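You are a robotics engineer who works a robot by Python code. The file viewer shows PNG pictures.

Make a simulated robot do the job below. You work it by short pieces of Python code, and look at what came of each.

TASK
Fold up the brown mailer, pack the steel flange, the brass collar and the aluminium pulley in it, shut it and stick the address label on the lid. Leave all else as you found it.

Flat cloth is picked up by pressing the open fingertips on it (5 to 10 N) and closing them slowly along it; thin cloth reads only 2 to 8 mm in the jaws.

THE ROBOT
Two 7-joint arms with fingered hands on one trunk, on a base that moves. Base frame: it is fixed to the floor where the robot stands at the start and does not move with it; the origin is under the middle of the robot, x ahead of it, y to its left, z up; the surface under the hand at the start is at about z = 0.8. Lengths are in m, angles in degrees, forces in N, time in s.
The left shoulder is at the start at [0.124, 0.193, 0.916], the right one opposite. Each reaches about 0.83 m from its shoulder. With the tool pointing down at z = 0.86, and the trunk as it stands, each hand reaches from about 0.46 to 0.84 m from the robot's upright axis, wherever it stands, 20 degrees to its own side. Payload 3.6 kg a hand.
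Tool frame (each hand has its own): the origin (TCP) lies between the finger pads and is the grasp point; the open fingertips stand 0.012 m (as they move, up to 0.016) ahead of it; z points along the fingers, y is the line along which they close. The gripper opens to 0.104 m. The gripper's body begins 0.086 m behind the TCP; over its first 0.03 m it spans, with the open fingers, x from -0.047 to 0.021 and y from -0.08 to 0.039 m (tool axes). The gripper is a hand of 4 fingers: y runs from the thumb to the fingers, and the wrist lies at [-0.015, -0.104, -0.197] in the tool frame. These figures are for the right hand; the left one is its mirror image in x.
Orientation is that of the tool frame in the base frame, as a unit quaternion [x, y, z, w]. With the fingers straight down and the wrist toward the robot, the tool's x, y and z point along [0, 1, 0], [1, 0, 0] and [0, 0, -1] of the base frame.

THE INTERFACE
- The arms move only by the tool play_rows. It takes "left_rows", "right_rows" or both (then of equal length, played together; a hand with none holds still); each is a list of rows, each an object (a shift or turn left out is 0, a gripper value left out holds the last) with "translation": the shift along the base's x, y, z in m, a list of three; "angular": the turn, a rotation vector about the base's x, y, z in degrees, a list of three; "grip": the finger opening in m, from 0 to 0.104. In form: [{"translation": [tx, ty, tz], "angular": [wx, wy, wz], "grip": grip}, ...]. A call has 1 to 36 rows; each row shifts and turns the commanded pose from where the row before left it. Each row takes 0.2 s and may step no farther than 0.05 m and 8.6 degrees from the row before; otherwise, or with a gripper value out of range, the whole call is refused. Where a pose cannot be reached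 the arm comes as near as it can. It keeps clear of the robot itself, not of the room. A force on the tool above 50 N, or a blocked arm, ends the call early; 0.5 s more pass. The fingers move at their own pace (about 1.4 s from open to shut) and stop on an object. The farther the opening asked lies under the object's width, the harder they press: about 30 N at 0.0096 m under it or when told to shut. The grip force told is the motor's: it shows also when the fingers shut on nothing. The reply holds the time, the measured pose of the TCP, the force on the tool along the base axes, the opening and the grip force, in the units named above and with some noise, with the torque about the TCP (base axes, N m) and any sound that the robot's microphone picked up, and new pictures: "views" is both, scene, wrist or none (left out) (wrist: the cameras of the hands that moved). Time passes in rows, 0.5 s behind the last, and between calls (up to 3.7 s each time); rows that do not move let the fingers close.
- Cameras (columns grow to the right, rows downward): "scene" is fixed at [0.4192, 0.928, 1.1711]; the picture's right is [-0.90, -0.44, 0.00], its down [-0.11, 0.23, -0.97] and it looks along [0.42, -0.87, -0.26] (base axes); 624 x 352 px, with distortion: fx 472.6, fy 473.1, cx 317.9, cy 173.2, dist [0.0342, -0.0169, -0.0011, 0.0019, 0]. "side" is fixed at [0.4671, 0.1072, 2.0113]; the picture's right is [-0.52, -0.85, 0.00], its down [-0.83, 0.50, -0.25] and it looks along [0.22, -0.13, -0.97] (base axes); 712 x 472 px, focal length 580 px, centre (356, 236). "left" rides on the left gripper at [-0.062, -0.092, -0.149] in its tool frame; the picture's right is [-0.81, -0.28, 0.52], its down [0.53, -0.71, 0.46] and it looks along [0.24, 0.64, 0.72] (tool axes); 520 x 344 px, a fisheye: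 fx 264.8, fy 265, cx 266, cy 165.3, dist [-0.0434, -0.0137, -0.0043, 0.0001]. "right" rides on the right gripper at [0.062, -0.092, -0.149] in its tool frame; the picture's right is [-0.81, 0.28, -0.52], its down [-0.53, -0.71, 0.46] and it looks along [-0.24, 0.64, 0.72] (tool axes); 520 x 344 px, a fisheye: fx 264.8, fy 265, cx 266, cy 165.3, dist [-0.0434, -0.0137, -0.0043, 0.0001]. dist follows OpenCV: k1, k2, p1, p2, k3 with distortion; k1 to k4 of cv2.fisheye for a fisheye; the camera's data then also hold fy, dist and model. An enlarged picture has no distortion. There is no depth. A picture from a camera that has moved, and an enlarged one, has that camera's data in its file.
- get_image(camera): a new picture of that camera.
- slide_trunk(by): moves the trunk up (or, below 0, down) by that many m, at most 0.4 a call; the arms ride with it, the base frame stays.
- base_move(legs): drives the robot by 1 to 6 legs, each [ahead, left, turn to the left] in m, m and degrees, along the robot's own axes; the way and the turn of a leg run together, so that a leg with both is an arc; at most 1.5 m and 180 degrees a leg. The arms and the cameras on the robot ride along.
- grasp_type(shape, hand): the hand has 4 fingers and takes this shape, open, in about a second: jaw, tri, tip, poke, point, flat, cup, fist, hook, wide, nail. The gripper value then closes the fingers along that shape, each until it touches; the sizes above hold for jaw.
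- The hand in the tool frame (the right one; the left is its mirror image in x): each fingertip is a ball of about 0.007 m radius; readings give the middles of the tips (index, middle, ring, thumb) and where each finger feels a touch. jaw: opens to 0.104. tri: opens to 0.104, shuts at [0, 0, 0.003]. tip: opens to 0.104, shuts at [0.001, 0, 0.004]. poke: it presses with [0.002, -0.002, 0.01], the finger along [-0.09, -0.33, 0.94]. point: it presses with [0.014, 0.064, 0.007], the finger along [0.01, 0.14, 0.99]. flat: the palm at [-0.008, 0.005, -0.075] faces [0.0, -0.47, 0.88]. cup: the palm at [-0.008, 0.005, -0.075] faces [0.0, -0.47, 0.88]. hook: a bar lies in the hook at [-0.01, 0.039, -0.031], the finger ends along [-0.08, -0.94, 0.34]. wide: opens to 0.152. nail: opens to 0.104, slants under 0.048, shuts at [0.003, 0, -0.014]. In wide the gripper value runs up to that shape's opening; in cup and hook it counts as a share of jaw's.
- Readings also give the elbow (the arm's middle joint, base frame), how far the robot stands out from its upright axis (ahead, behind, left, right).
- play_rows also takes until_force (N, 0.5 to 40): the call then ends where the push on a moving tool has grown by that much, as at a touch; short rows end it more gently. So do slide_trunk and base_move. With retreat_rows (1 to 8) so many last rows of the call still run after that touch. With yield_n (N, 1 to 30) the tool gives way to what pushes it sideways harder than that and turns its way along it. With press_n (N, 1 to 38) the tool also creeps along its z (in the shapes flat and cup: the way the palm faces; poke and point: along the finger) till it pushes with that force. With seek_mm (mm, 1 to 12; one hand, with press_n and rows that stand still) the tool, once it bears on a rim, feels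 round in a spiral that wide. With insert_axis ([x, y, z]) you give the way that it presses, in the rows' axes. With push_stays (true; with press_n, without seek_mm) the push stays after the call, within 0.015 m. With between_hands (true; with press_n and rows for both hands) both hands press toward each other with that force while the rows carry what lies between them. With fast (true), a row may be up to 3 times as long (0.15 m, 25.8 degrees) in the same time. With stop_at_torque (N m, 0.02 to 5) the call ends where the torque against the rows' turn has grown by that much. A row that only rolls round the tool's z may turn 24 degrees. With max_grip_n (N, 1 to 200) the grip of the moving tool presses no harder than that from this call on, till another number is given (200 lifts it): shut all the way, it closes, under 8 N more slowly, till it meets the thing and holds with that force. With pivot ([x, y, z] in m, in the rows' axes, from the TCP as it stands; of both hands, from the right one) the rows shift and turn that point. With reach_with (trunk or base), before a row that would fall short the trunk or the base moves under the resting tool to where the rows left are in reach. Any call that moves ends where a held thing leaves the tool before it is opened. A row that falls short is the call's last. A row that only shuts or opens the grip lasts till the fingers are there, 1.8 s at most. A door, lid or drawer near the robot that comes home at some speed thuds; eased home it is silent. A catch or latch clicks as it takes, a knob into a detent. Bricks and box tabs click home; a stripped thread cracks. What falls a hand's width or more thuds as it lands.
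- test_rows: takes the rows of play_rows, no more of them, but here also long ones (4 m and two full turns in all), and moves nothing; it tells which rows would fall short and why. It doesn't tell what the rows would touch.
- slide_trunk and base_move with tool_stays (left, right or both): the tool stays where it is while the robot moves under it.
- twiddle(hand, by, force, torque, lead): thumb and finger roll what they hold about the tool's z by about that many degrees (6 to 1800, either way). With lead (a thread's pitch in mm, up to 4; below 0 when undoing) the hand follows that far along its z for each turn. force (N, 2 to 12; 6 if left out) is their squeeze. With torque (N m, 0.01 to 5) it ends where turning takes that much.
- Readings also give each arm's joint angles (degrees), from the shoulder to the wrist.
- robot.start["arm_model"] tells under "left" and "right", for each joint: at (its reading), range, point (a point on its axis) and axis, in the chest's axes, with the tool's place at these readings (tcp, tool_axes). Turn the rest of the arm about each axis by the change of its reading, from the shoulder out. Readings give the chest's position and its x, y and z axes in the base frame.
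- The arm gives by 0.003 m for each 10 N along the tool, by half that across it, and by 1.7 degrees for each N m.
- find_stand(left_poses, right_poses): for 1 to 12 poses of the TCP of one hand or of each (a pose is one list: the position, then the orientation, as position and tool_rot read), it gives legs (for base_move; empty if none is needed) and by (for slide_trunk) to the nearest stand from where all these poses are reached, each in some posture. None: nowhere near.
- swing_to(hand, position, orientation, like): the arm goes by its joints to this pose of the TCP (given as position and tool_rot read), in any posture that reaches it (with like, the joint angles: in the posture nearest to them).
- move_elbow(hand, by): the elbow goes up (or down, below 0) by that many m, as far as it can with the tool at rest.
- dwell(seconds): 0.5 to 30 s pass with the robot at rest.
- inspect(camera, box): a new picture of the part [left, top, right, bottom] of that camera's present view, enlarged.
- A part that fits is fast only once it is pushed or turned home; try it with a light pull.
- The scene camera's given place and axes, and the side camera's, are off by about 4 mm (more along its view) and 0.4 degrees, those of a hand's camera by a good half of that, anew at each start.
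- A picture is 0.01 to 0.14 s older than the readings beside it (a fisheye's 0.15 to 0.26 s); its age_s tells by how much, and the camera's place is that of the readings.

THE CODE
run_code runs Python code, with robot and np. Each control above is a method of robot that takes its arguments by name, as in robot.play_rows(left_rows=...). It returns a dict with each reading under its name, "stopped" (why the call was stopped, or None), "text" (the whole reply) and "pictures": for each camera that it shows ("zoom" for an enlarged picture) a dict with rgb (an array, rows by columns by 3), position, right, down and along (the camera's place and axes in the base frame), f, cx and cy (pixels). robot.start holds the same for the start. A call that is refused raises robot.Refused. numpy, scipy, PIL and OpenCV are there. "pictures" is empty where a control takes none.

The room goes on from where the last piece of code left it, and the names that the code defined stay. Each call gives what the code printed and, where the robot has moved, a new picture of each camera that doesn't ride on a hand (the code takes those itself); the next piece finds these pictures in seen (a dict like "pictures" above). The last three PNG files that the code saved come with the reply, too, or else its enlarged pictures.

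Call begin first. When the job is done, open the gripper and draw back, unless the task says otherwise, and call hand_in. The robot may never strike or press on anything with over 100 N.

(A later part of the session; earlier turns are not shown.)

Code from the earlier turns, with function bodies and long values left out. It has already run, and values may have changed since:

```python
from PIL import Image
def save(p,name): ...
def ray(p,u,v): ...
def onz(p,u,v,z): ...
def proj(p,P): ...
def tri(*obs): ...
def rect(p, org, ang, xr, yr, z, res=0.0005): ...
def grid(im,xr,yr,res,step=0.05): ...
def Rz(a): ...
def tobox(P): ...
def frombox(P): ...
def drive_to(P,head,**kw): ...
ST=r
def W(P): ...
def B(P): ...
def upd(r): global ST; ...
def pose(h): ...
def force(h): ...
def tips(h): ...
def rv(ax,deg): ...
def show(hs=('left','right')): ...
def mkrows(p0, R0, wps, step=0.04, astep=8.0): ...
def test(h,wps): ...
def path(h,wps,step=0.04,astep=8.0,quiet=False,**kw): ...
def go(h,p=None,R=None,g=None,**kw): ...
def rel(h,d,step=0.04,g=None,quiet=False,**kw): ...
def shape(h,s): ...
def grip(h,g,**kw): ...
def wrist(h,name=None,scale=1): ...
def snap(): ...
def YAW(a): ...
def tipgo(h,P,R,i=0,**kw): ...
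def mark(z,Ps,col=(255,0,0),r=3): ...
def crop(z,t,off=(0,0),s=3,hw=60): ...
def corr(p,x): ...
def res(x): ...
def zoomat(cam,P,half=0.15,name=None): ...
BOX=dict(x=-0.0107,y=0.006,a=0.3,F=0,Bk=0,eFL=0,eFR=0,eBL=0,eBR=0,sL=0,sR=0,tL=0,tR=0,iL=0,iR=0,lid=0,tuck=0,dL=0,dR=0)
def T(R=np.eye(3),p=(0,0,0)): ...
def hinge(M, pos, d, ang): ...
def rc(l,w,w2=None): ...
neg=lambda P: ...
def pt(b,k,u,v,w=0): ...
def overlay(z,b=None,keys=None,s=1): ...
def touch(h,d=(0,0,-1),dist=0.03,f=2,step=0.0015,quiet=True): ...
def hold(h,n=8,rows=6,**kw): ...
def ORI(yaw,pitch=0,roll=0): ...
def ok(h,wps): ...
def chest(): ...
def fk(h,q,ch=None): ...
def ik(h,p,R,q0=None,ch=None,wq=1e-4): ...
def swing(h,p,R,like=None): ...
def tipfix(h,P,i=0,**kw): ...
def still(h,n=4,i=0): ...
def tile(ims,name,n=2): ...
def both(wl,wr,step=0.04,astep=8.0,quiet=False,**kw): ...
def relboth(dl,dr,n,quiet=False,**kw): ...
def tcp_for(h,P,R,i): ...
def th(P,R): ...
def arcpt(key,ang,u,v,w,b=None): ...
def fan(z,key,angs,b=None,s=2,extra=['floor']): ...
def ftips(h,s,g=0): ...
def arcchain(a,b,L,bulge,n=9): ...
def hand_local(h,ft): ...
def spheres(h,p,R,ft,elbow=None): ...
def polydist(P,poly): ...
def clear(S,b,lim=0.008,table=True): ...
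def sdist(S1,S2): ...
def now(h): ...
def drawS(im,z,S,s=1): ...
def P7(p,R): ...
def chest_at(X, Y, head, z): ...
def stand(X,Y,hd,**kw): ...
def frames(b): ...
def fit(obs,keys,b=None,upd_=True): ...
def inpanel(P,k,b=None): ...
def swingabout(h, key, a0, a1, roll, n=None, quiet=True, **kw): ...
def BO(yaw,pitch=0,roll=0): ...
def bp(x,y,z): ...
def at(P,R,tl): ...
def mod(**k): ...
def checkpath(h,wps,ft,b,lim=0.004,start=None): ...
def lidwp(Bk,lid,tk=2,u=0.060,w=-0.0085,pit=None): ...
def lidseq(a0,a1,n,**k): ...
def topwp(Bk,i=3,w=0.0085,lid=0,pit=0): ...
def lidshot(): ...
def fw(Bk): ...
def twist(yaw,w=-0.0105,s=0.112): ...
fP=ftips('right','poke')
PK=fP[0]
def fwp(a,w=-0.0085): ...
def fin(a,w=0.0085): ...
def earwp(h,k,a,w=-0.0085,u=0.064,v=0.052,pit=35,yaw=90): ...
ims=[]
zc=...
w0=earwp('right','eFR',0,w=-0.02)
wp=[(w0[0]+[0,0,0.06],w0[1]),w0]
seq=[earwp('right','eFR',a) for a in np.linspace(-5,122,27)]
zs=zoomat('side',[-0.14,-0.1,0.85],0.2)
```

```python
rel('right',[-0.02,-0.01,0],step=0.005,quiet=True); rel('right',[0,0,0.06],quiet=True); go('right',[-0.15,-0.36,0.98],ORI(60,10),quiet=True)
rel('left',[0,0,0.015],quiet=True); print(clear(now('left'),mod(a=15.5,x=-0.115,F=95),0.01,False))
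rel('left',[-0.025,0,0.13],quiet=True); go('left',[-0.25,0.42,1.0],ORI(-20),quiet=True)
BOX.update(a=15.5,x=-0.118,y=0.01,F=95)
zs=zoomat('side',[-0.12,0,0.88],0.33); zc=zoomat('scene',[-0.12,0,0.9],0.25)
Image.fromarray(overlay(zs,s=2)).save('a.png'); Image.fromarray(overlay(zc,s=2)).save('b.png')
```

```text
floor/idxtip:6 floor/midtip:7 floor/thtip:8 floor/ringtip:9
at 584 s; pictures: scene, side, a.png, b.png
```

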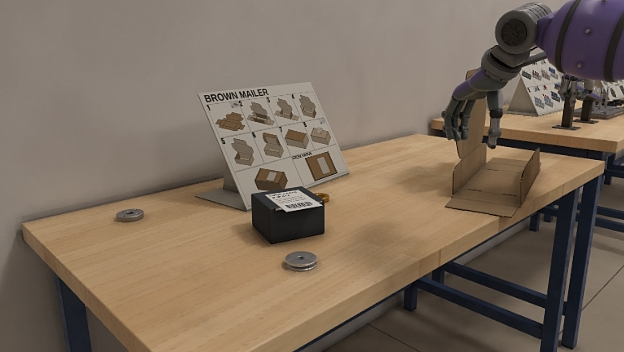

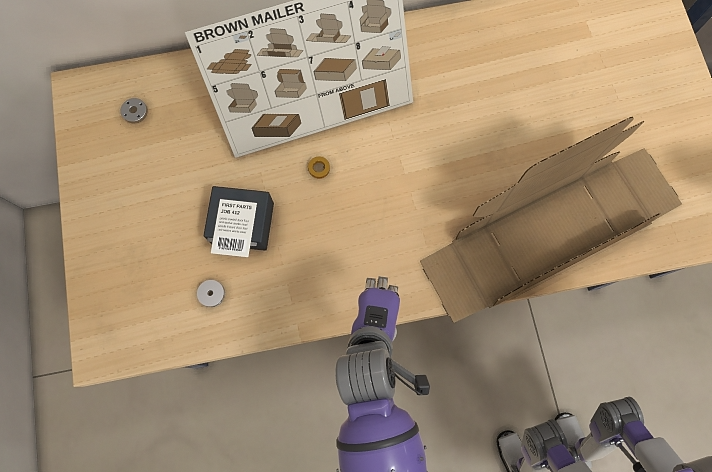

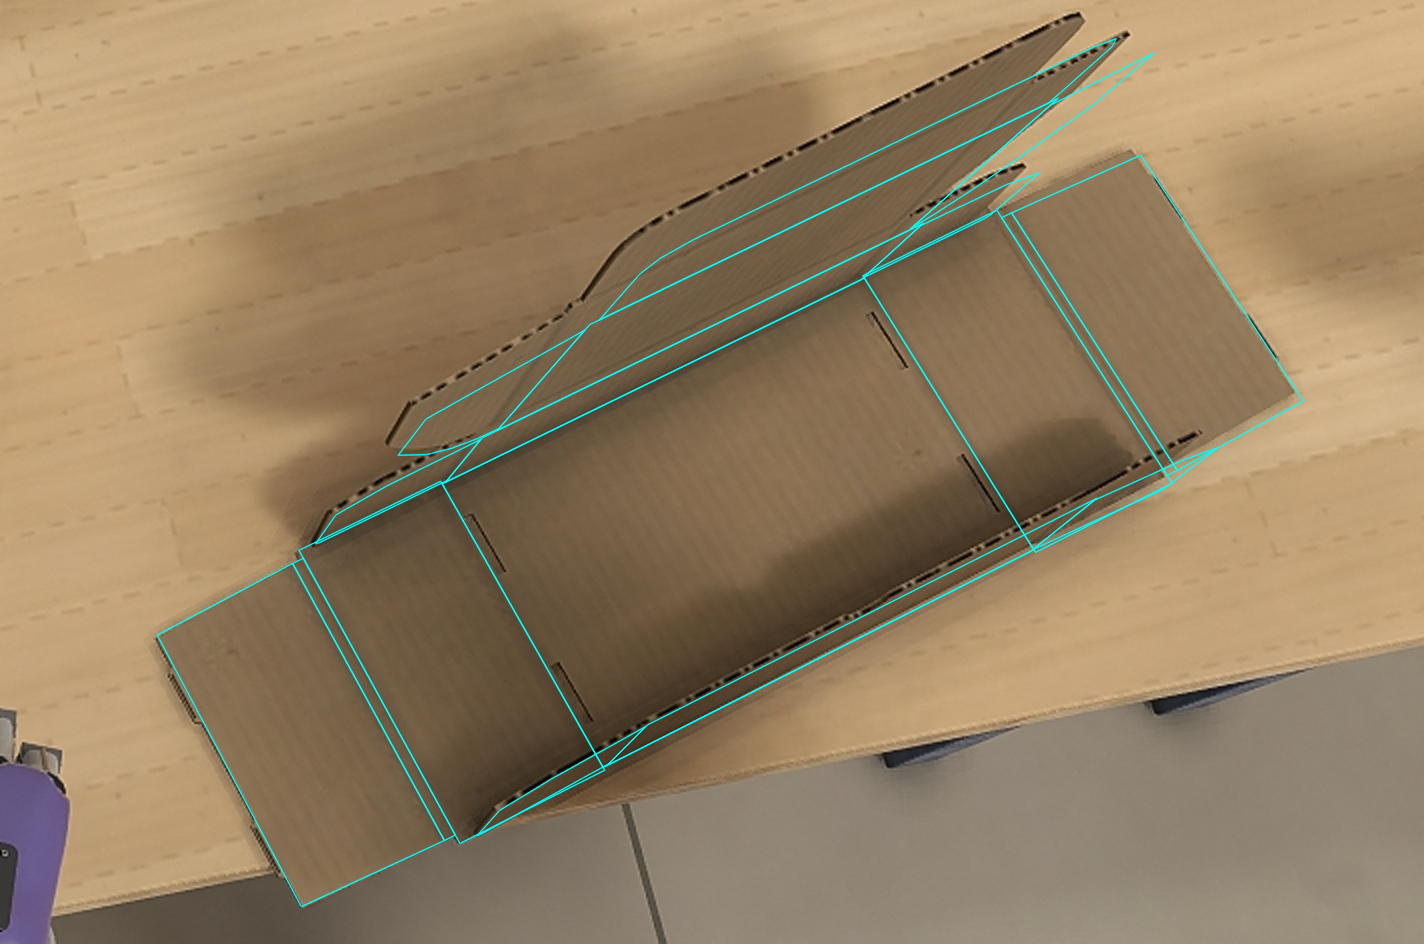

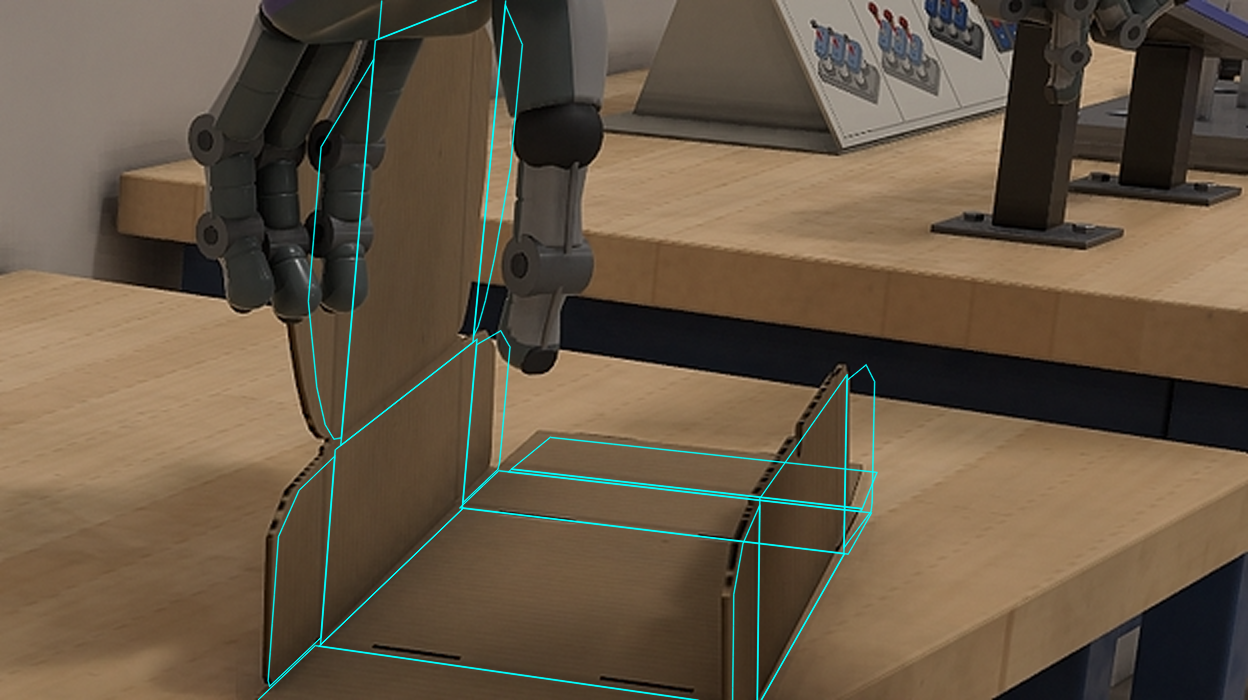

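```python
fit([(zs,2,1131,150,'iR',0.0765,0.0735),(zs,2,1296,395,'iR',0.0765,-0.0735),(zs,2,153,635,'iL',0.0765,-0.0735),(zs,2,301,905,'iL',0.0765,0.0735),(zs,2,1090,493,'F',0.078,0.1205),(zs,2,1200,432,'eFR',0.0745,-0.061),(zs,2,1025,165,'eBR',0.0745,0.061),(zs,2,572,303,'lid',0.155,0.1125),(zc,2,754,497,'F',0.078,-0.1205),(zc,2,727,598,'eFL',0.0745,0.061)],['x','y','a','F','eFR','Bk','eFL'])
stand(-0.70,0.0,0)
grip('left',0.05)
Pp=pt(BOX,'F',0.057,-0.035)
wp=[(Pp+[0.0,0.15,0.08],BO(-5)),(Pp+[0,0,0.06],BO(0)),(Pp,BO(0))]
checkpath('left',wp,ST['left_fingertips'],BOX)
b2=mod(x=-0.192,y=0.0,a=0,F=88); Pq=pt(b2,'F',0.057,-0.035)
if ok('left',wp+[(Pq,ORI(0))]):
    path('left',wp,quiet=True); grip('left',0,max_grip_n=15)
    path('left',[(Pp+[0,0,0.004],BO(0)),(Pq+[0,0,0.004],ORI(-1)),(Pq,ORI(-1))],step=0.005,astep=1.2,quiet=True); still('left')
    zs=zoomat('side',[-0.18,0,0.88],0.33); Image.fromarray(overlay(zs,b2,s=2)).save('a.png')
```

```text
{'x': -0.1163, 'y': 0.0125, 'a': 15.884, 'F': 95.0375, 'eFR': 3.0946, 'Bk': 87.7822, 'eFL': -1.3916} [ 0.4 -0.1 -0.3 -0.3 -0.5  0.5 -1.6  0.9 -0.1  0.1  1.  -0.8  1.5 -0.5 -0.7  0.3  0.   0.5  0.1 -1.3]
stand [-0.6994  0.0024] -0.2 None
left w 0.0484 gf 0.1 [[-0.0061, 0.031, 0.0047], [0.0118, 0.0315, 0.0037], [0.0281, 0.0326, -0.0006], [-0.0003, -0.032, 0.0027]]
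clear
every row is in reach
left w 0.0002 gf 15.4 [[-0.0067, 0.0045, 0.0039], [0.0117, 0.0065, 0.0022], [0.0284, 0.005, 0.0009], [0.0003, -0.01, 0.0027]]
meanF [-0.06  0.44  0.92] tip [-0.2683  0.0246  0.8546] tool tip [-0.0098, 0.0044, 0.0032] [[-0.0092, -0.0002, 0.0037], [0.0109, -0.0012, 0.002], [0.0278, -0.0009, 0.0004], [-0.0003, -0.0029, 0.0034]]
at 598 s; pictures: scene, side, a.png
```

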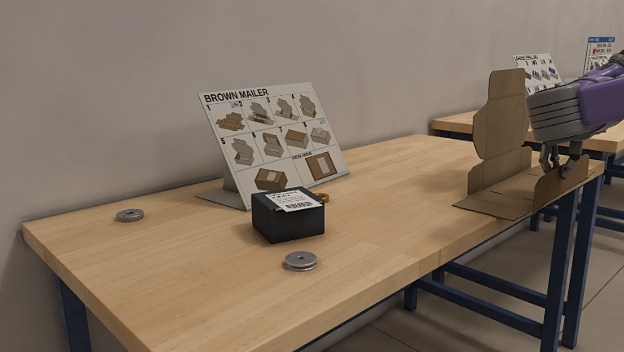

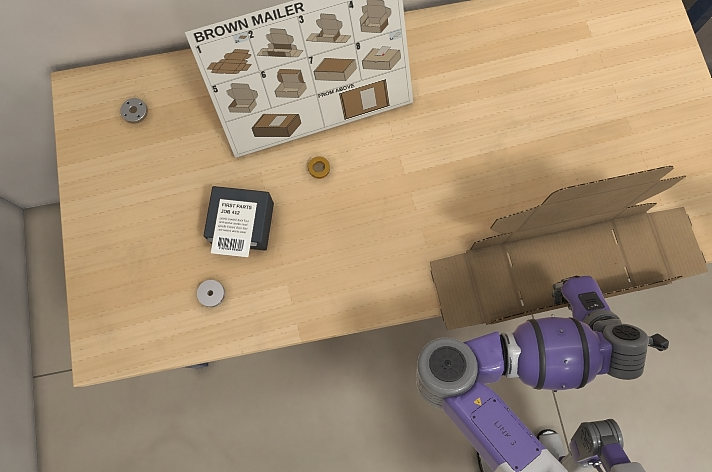

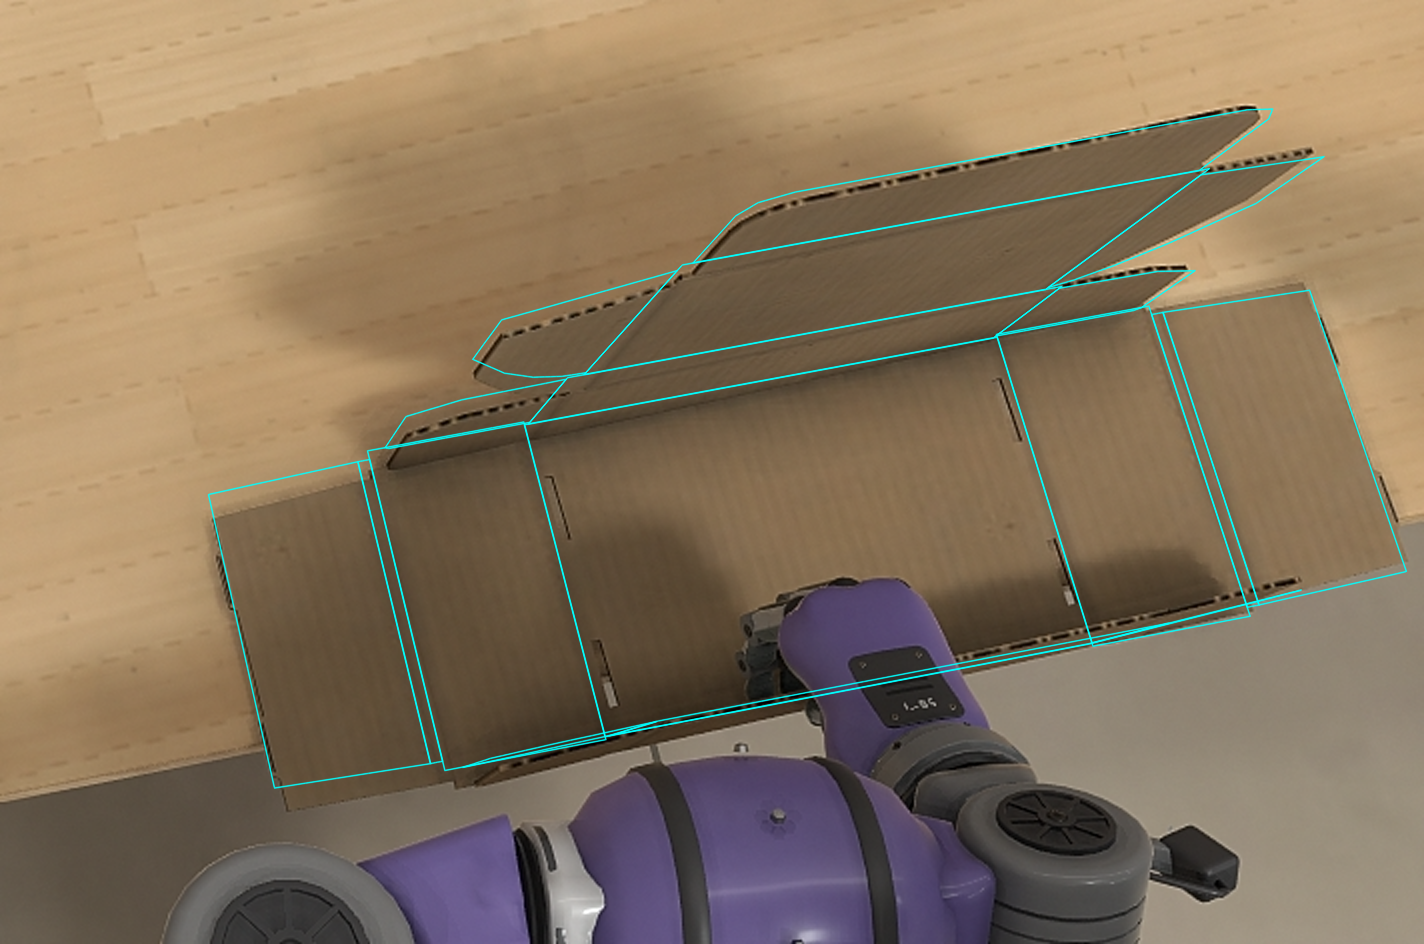

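```python
grip('left',0.045,max_grip_n=200); rel('left',[0,0,0.05],step=0.02,quiet=True)
go('left',[-0.2,0.36,0.99],ORI(-40),quiet=True)
BOX.update(x=-0.196,y=0.0,a=1.7,F=93)
shape('right','flat')
stand(-0.64,0.0,1.5)
zs=zoomat('side',[-0.18,0,0.88],0.33); zc=zoomat('scene',[-0.18,0,0.9],0.25)
Image.fromarray(overlay(zs,s=2)).save('a.png'); Image.fromarray(overlay(zc,s=2)).save('b.png'); print(ST['right_fingertips']); show()
```

```text
left w 0.0437 gf 0.1 [[-0.006, 0.0295, 0.0043], [0.0111, 0.0301, 0.0041], [0.0282, 0.0305, 0.0002], [-0.0002, -0.0304, 0.0028]]
right flat [[0.0115, 0.0933, -0.0211], [-0.0119, 0.1024, -0.0167], [-0.0318, 0.0907, -0.0174], [0.0434, 0.0554, -0.047]]
stand [-0.6366 -0.    ] 1.8 None
[[0.0125, 0.0961, -0.025], [-0.0109, 0.1057, -0.0201], [-0.0321, 0.0978, -0.023], [0.0393, 0.0567, -0.0471]]
t 606.0 stopped None
  left jaw p [-0.1527  0.3757  0.9911] y [ 0.78 -0.62 -0.  ] z [-0.  0. -1.] F [-0.  -0.2 -0.7] w 0.0436 gf 0.1 q [111.1, 81.9, -70.2, 99.0, 105.2, -66.7, -24.8]
  right flat p [-0.1404 -0.3213  0.9815] y [0.55 0.82 0.18] z [ 0.1   0.15 -0.98] F [-0.1 -0.5  0.1] w 0.0001 gf 0.0 q [98.1, 83.6, -62.1, 99.4, 120.9, -60.3, -46.4]
at 606 s; pictures: scene, side, a.png, b.png
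```

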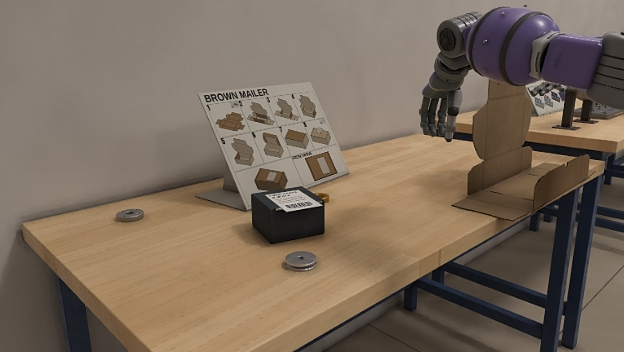

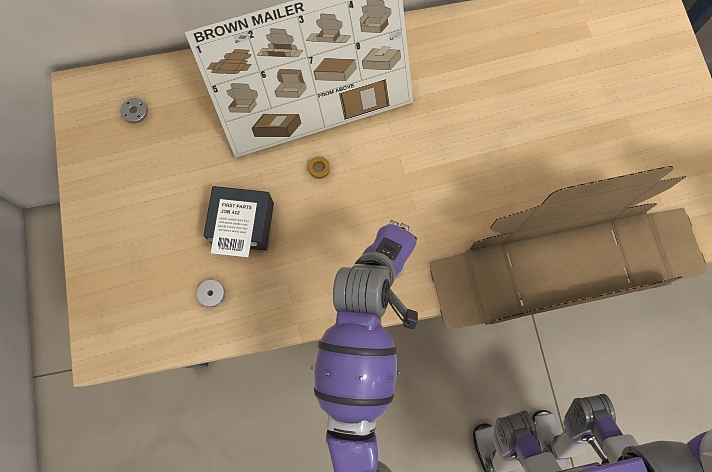

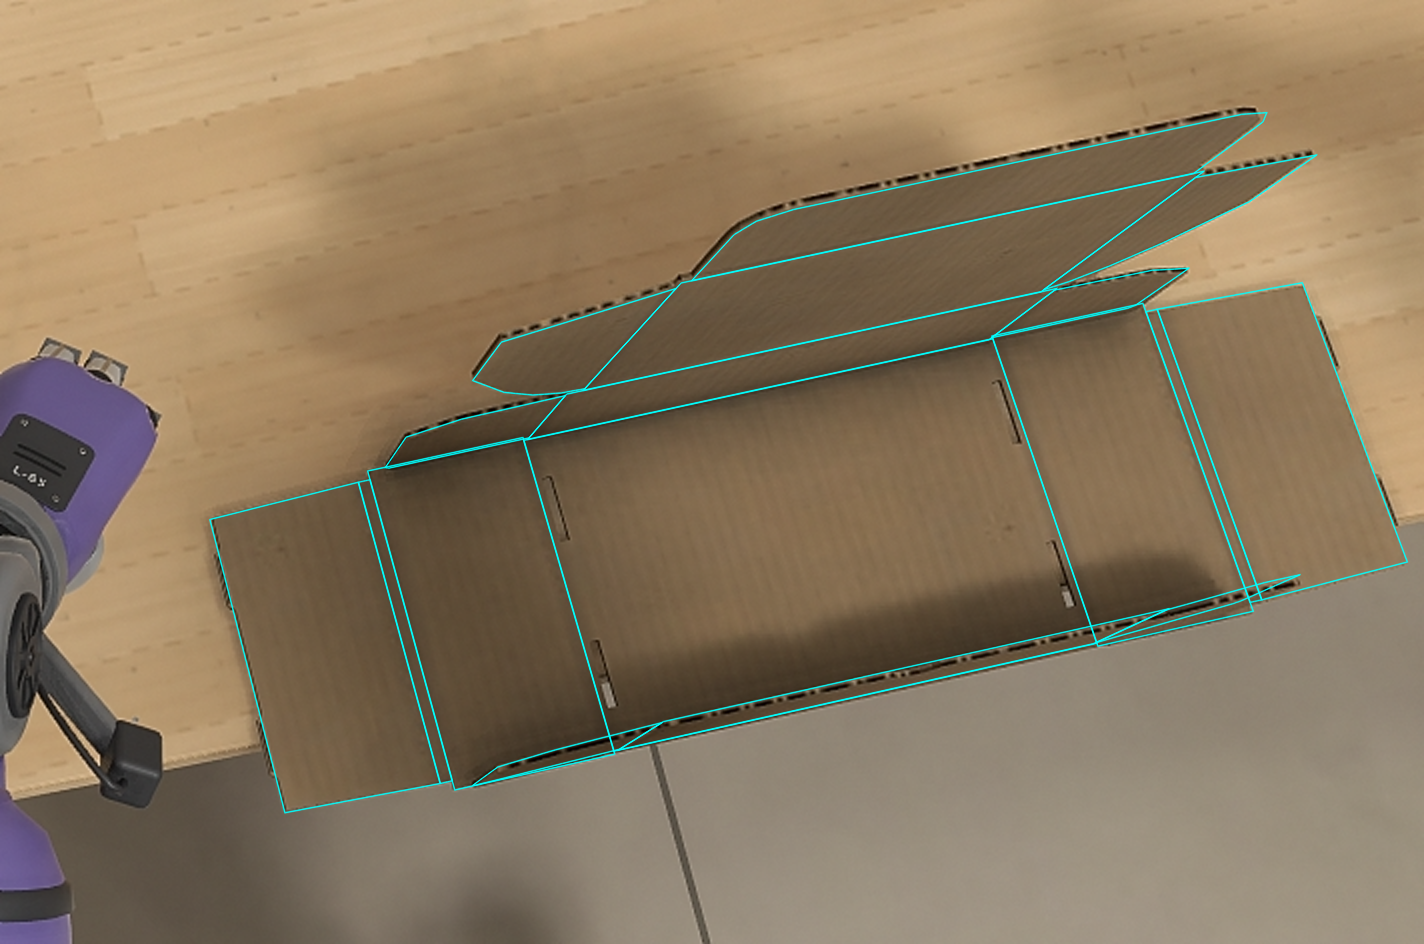

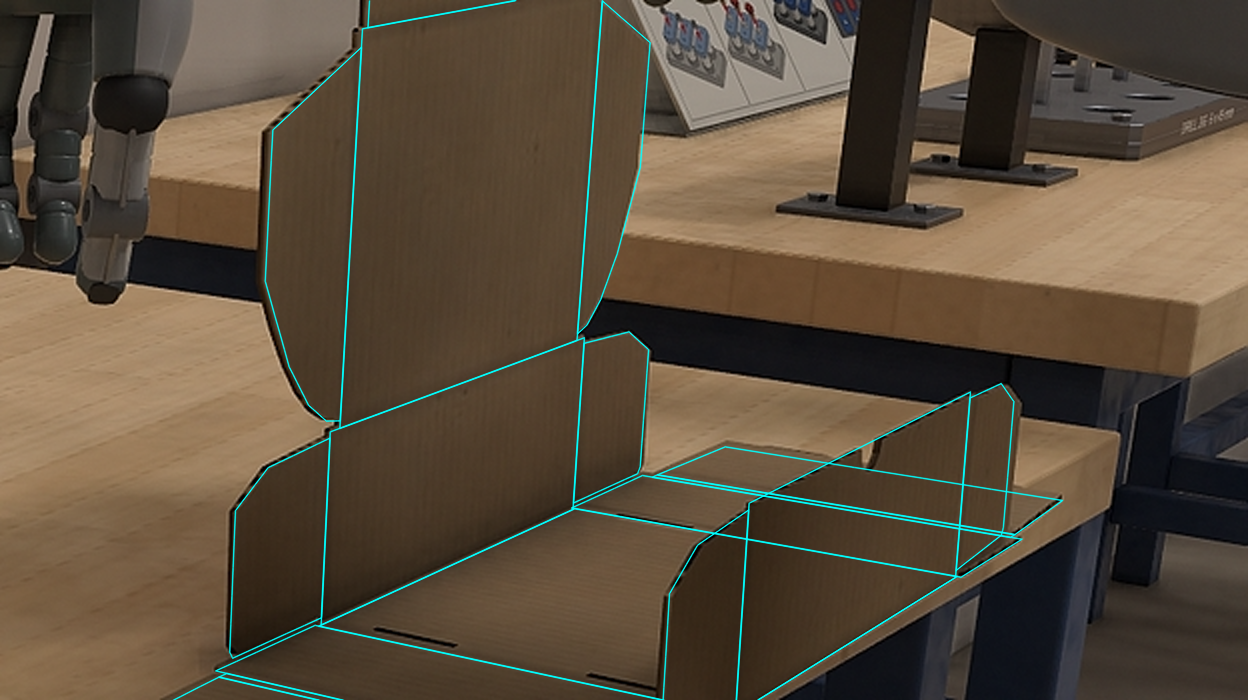

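```python
BOX.update(F=91.5,Bk=87.4,eFR=2,eFL=0,x=-0.1955,a=1.6)
grip('left',0.1)
HL=(bp(-0.005,0.04,0.8135),BO(-85))
wp=[(bp(-0.03,0.28,0.97),BO(-70)),(HL[0]+[-0.01,0,0.12],HL[1]),(HL[0]+[0,0,0.012],HL[1])]
if checkpath('left',wp,ST['left_fingertips'],BOX) and ok('left',wp): path('left',wp,quiet=True); touch('left',f=2.5); hold('left',18); print(clear(now('left'),BOX,0.02,False))
def earflat(h,k,a,w=-0.0085,u=0.063,v=0.02,b=None):
    b=dict(b or BOX); b[k]=a; M=frames(b)[k]; sg=1 if k in('eFL','eBR') else -1
    yaw=np.interp(a,[0,60,90,125],[70,80,90,103]) if k[1]=='F' else np.interp(a,[0,60,90,125],[100,95,90,77])
    R=BO(yaw if h=='right' else -yaw,0); t=ftips(h,'flat')[:3]@R.T@M[:3,:3]
    wt=np.exp((t[:,2]-t[:,2].max())/0.003); wt/=wt.sum(); ref=wt@t; ref[2]=t[:,2].max(); ref[1]=t[1,1]
    return (M[:3,3]+M[:3,:3]@(np.array([u,sg*v,w])-ref),R)
fF=ftips('right','flat')
for k in ('eFR','eBR'):
    for a in (0,20,40,60,90,122):
        w=earflat('right',k,a); q,e1,e2=ik('right',*w); print(k,a,w[0].round(3),q.round(),round(e1,3),clear(spheres('right',*w,fF,fk('right',q)[2][3]),mod(**{k:a}),0.007),sdist(now('left'),spheres('right',*w,fF))[2])
```

```text
left w 0.0968 gf 0.1 [[-0.006, 0.0538, 0.0037], [0.0116, 0.057, 0.0034], [0.0272, 0.0585, 0.0002], [-0.0001, -0.0578, 0.0026]]
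clear
every row is in reach
t 615.1 stopped None
  left jaw p [-0.2013  0.0385  0.8124] y [ 0.12 -0.99  0.03] z [ 0.01 -0.03 -1.  ] F [-3.2  3.8 20. ] w 0.0958 gf 0.0 q [95.7, 43.9, -83.8, 109.6, 85.1, -49.5, -25.9]
  >> left_mean force: [-0.9, 3.18, 14.37] | left_still pressing with: 18 | left_touch: [-, [0.0081, 0.059, 0.0104], -, [0.0004, -0.0594, 0.0081]] | right_mean force: [0.09, 0.1, 0.01] | left joints allow a turn about the tool's z of: [170.0, -110.0]
floor/thtip:-2 floor/midtip:0 floor/idxtip:1 floor/ringtip:4 floor/th:10 floor/mid:12 floor/idx:12 floor/ring:16 sL/thtip:19
eFR 0 [-0.339 -0.268  0.803] [ 80.  99. -86. 131. 106. -33. -59.] 0.0 eFR/ringtip:0 eFR/ring:2 0.165
eFR 20 [-0.312 -0.27   0.803] [ 81.  94. -82. 125. 109. -38. -62.] 0.0 eFR/ringtip:0 eFR/ring:4 0.155
eFR 40 [-0.285 -0.266  0.802] [ 81.  89. -79. 120. 111. -43. -64.] 0.0 eFR/ringtip:0 eFR/ring:5 eFR/midtip:6 0.141
eFR 60 [-0.254 -0.258  0.801] [ 82.  82. -76. 114. 111. -49. -65.] 0.0 eFR/midtip:0 eFR/ringtip:1 eFR/ring:7 eFR/mid:7 0.126
eFR 90 [-0.215 -0.236  0.801] [ 85.  71. -73. 104. 111. -60. -71.] 0.0 eFR/midtip:0 0.097
eFR 122 [-0.191 -0.195  0.801] [ 89.  60. -74.  97. 110. -68. -76.] 0.0 eFR/midtip:0 eFR/idxtip:2 eFR/idx:5 eFR/mid:7 0.058
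eBR 0 [-0.071 -0.273  0.801] [  98.   42.  -72.   48.  113.  -86. -100.] 0.0 eBR/idx:-1 eBR/idxtip:0 0.159
eBR 20 [-0.095 -0.273  0.802] [ 95.  49. -72.  61. 114. -82. -94.] 0.0 eBR/idxtip:0 eBR/idx:2 0.15
eBR 40 [-0.12  -0.267  0.803] [ 93.  55. -72.  72. 114. -77. -88.] 0.0 eBR/idxtip:0 eBR/idx:3 0.137
eBR 60 [-0.148 -0.258  0.804] [ 90.  60. -72.  83. 114. -72. -83.] 0.0 eBR/idxtip:0 eBR/midtip:1 eBR/idx:4 eBR/mid:7 0.121
eBR 90 [-0.183 -0.235  0.805] [ 88.  66. -72.  97. 111. -63. -72.] 0.0 eBR/midtip:0 0.093
eBR 122 [-0.209 -0.191  0.805] [ 86.  69. -75. 111. 100. -50. -48.] 0.0 eBR/midtip:0 eBR/ringtip:1 eBR/ring:6 eBR/mid:7 0.053
at 615 s; pictures: scene, side
```

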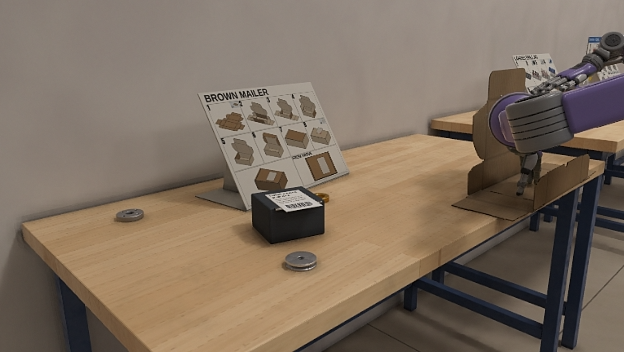

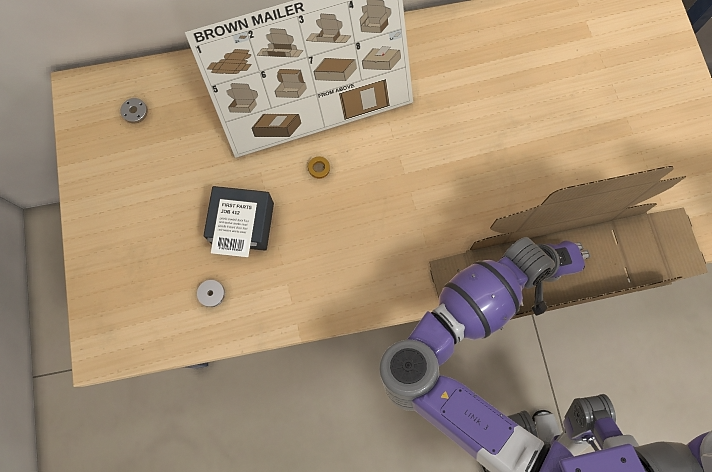

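```python
def runseq(h,seq,cuts,f=5,i=1):
    j=0
    for c in cuts+[len(seq)]:
        r=path(h,seq[j:c],quiet=True,until_force=f); st=r['stopped']; still(h,i=i); j=c
        if st: print('STOP',st[:60]); return False
    return True
w0=earflat('right','eFR',0,w=-0.02,v=0.015); wp=[([-0.17,-0.36,0.97],ORI(70,5)),(w0[0]+[0.03,-0.03,0.09],w0[1]),(w0[0]+[0,0,0.04],w0[1]),w0]
seq=[earflat('right','eFR',a,v=0.015) for a in np.linspace(-5,122,27)]
if checkpath('right',wp,fF,BOX) and ok('right',wp+seq[::6]):
    path('right',wp,quiet=True)
    good=runseq('right',seq,[7,12,20])
    pw=wrist('right'); Image.fromarray(overlay(pw,keys=['floor','F'],s=2)).save('a.png')
    if good: path('right',[earflat('right','eFR',a,v=0.015) for a in np.linspace(122,65,10)],quiet=True)
zs=zoomat('side',[-0.2,-0.1,0.85],0.2); Image.fromarray(fan(zs,'eFR',range(60,121,10),extra=['floor','F'])).save('b.png')
```

```text
clear
every row is in reach
meanF [-1.09 -0.42  0.28] tip [-0.2709 -0.171   0.8176] tool tip [-0.0109, 0.1057, -0.0201] [None, None, [-0.0382, 0.1048, -0.0223], None] 
meanF [-0.49 -0.74  0.2 ] tip [-0.243  -0.1576  0.8132] tool tip [-0.011, 0.1062, -0.0187] [None, [-0.0145, 0.1134, -0.0173], None, None] 
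meanF [-0.11 -0.67  0.06] tip [-0.2088 -0.1273  0.8217] tool tip [-0.0102, 0.1114, -0.0264] [None, [-0.0062, 0.119, -0.0276], None, None] 
meanF [ 0.44 -0.77 -0.35] tip [-0.2058 -0.0898  0.8164] tool tip [-0.0106, 0.1063, -0.0206] [None, [-0.0067, 0.115, -0.0191], None, None]
at 638 s; pictures: scene, side, a.png, b.png
```

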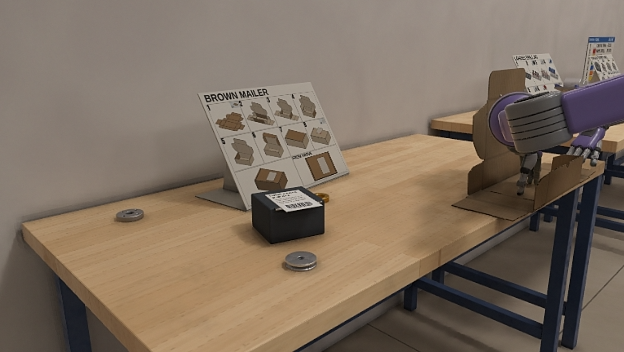

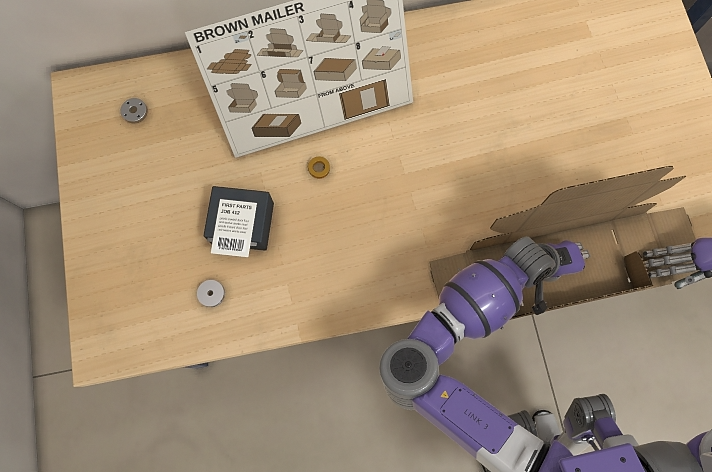

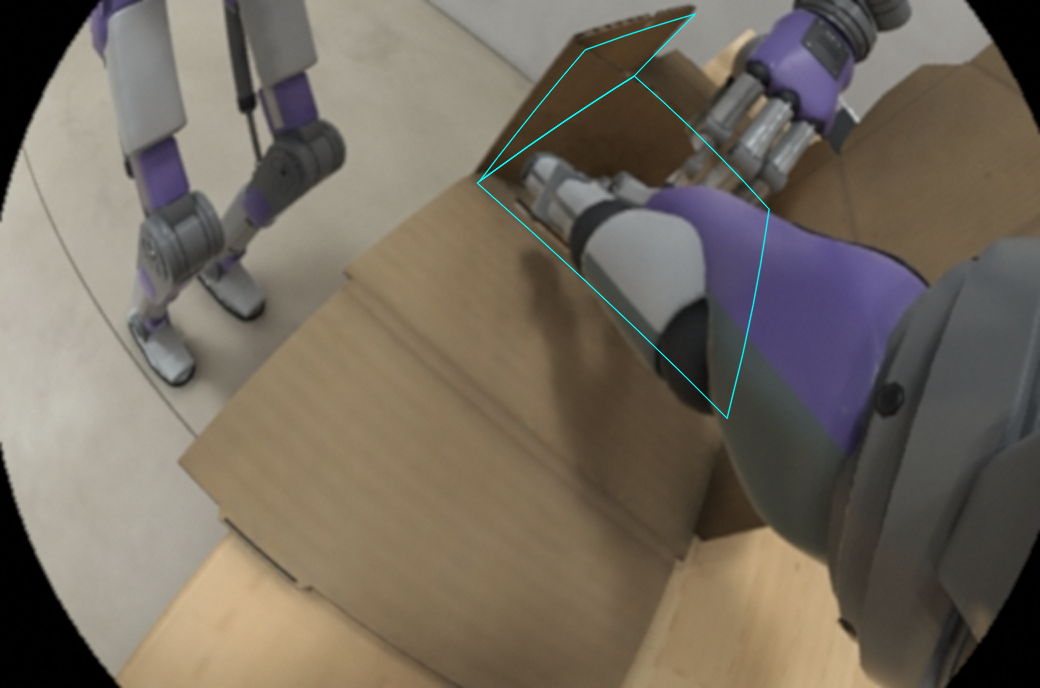

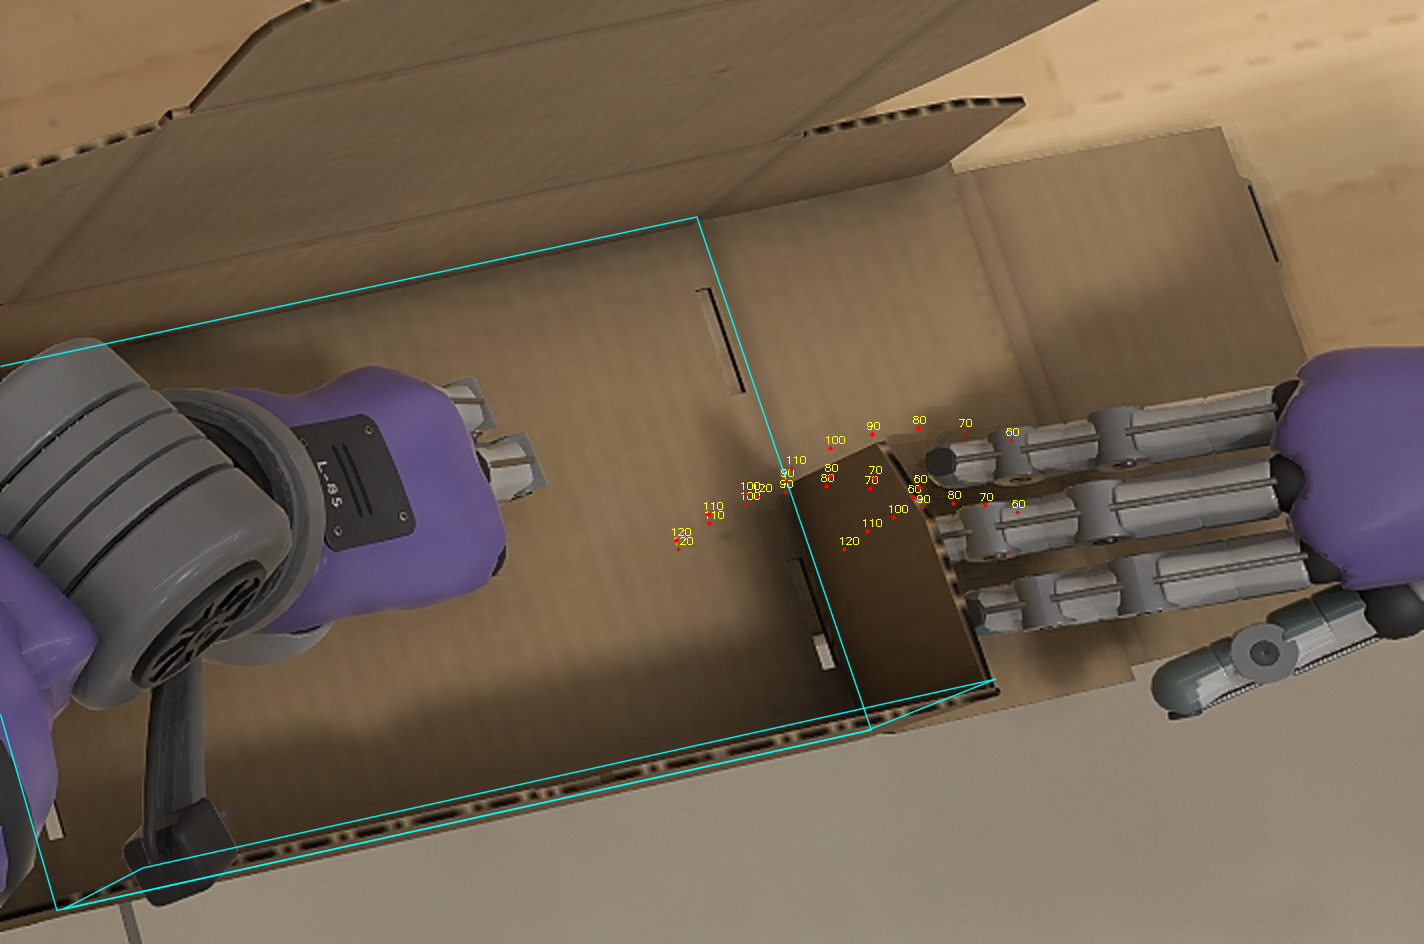

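```python
BOX.update(eFR=88,F=90,x=-0.1965)
ey=frames(BOX)['floor'][:3,1]
w0=earflat('right','eBR',0,w=-0.018,v=0.015)
p,R=pose('right'); wp=[(p-ey*0.07+[0,0,0.01],R),(w0[0]-ey*0.045+[0,0,0.01],w0[1]),w0]
seq=[earflat('right','eBR',a,v=0.015) for a in np.linspace(-5,122,27)]
if checkpath('right',wp,fF,BOX) and ok('right',wp+seq[::6]):
    path('right',wp,quiet=True)
    good=runseq('right',seq,[7,12,20])
    if good: path('right',[earflat('right','eBR',a,v=0.015) for a in np.linspace(122,65,10)],quiet=True)
zs=zoomat('side',[-0.18,-0.1,0.85],0.2); Image.fromarray(fan(zs,'eBR',range(60,121,10),extra=['floor','F','Bk','eFR'])).save('b.png')
```

```text
clear
every row is in reach
meanF [ 0.92 -0.27  0.06] tip [-0.1092 -0.1663  0.8173] tool tip [-0.0104, 0.1071, -0.0206] [[0.0158, 0.1021, -0.0223], None, None, None] 
meanF [ 0.53 -0.53  0.01] tip [-0.136  -0.1553  0.8187] tool tip [-0.011, 0.1067, -0.0202] [[0.0159, 0.1012, -0.0214], None, None, None] 
meanF [ 0.05 -0.68  0.02] tip [-0.1757 -0.1335  0.8175] tool tip [-0.0095, 0.1038, -0.0174] [None, [-0.0066, 0.1131, -0.0181], None, None] 
meanF [-0.59 -0.5  -0.12] tip [-0.1803 -0.0848  0.8227] tool tip [-0.011, 0.1088, -0.0223] [[0.0163, 0.1042, -0.0226], [-0.0145, 0.1137, -0.0231], None, None]
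at 660 s; pictures: scene, side, b.png
```

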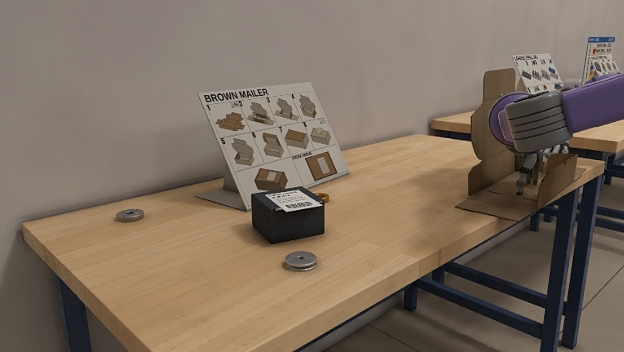

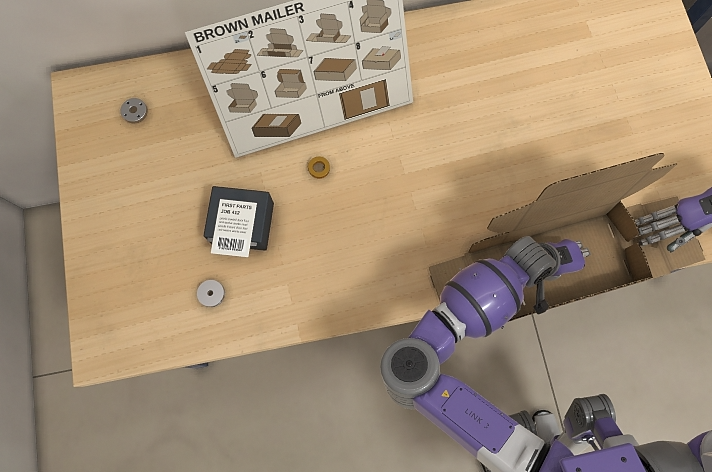

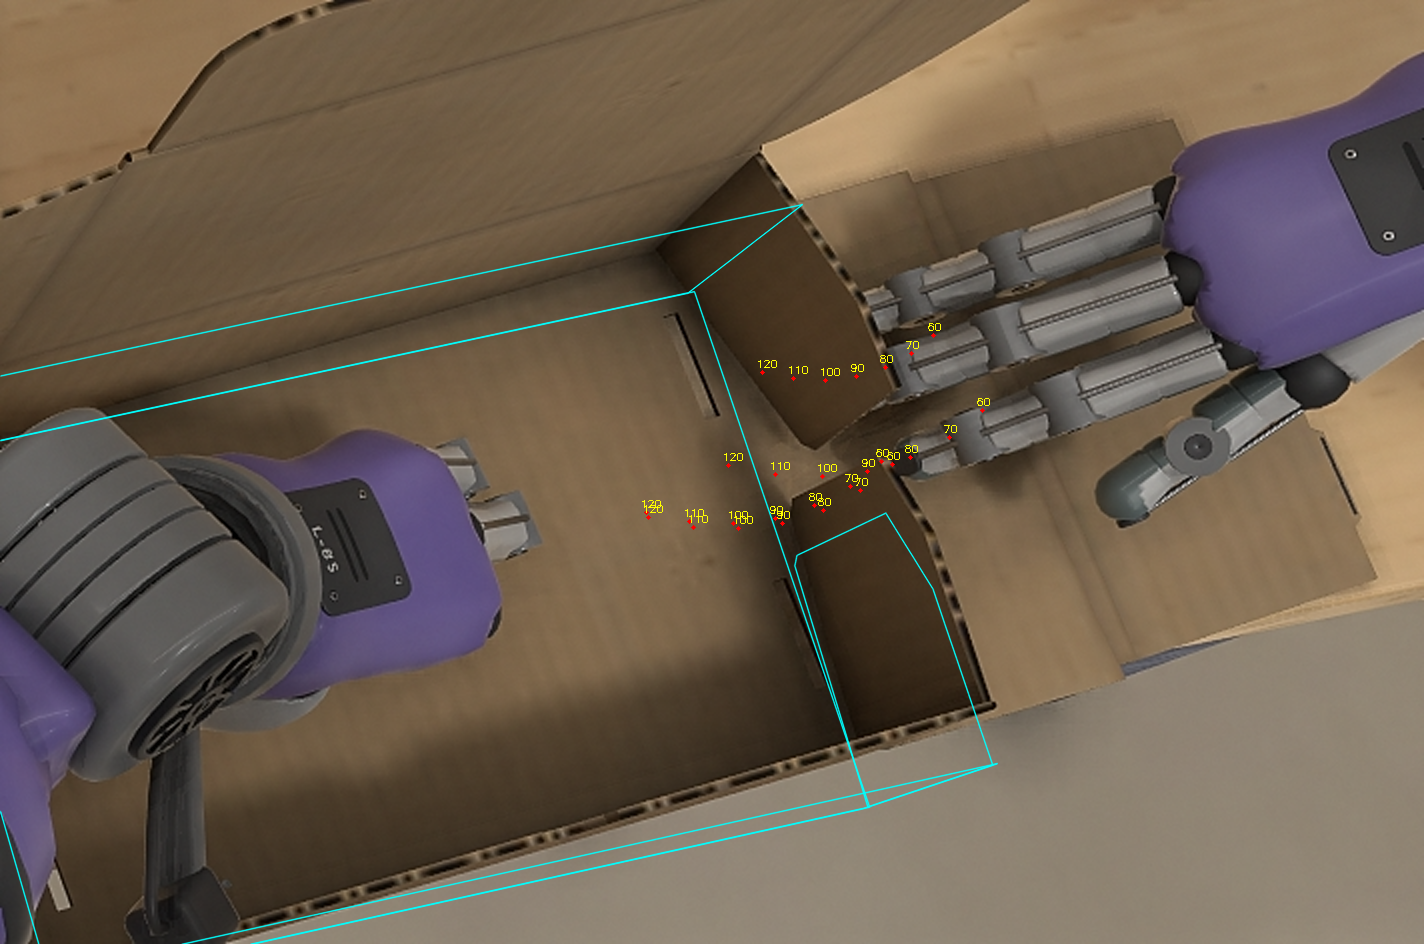

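```python
show(); print(tips('left'),W(ST['right_elbow']))
zs=zoomat('side',[-0.18,0,0.88],0.33); zc=zoomat('scene',[-0.18,0,0.9],0.25)
Image.fromarray(overlay(zs,s=2)).save('a.png'); Image.fromarray(overlay(zc,s=2)).save('b.png')
```

```text
t 659.9 stopped None
  left jaw p [-0.199   0.0389  0.813 ] y [ 0.12 -0.99  0.02] z [ 0.02 -0.02 -1.  ] F [ 4.6  0.2 17.9] w 0.0905 gf 0.0 q [96.0, 43.7, -83.8, 109.6, 84.1, -49.8, -24.6]
  right flat p [-0.1566 -0.2543  0.799 ] y [-0.1   0.99 -0.  ] z [-0.01 -0.   -1.  ] F [ 0.4  0.  -0.5] w 0.0961 gf 0.0 q [92.4, 62.0, -76.6, 85.7, 115.5, -68.7, -81.8]
  >> left_still pressing with: 18 | left_touch: [-, [0.0069, 0.0607, 0.0104], -, [-0.0047, -0.0592, 0.0088]] | right joints allow a turn about the tool's z of: [210.0, -120.0]
[[-0.1985 -0.018   0.8113]
 [-0.1794 -0.0184  0.8104]
 [-0.1648 -0.0158  0.8144]
 [-0.2067  0.0932  0.8106]] [-0.3943 -0.4499  1.0636]
at 662 s; pictures: a.png, b.png
```

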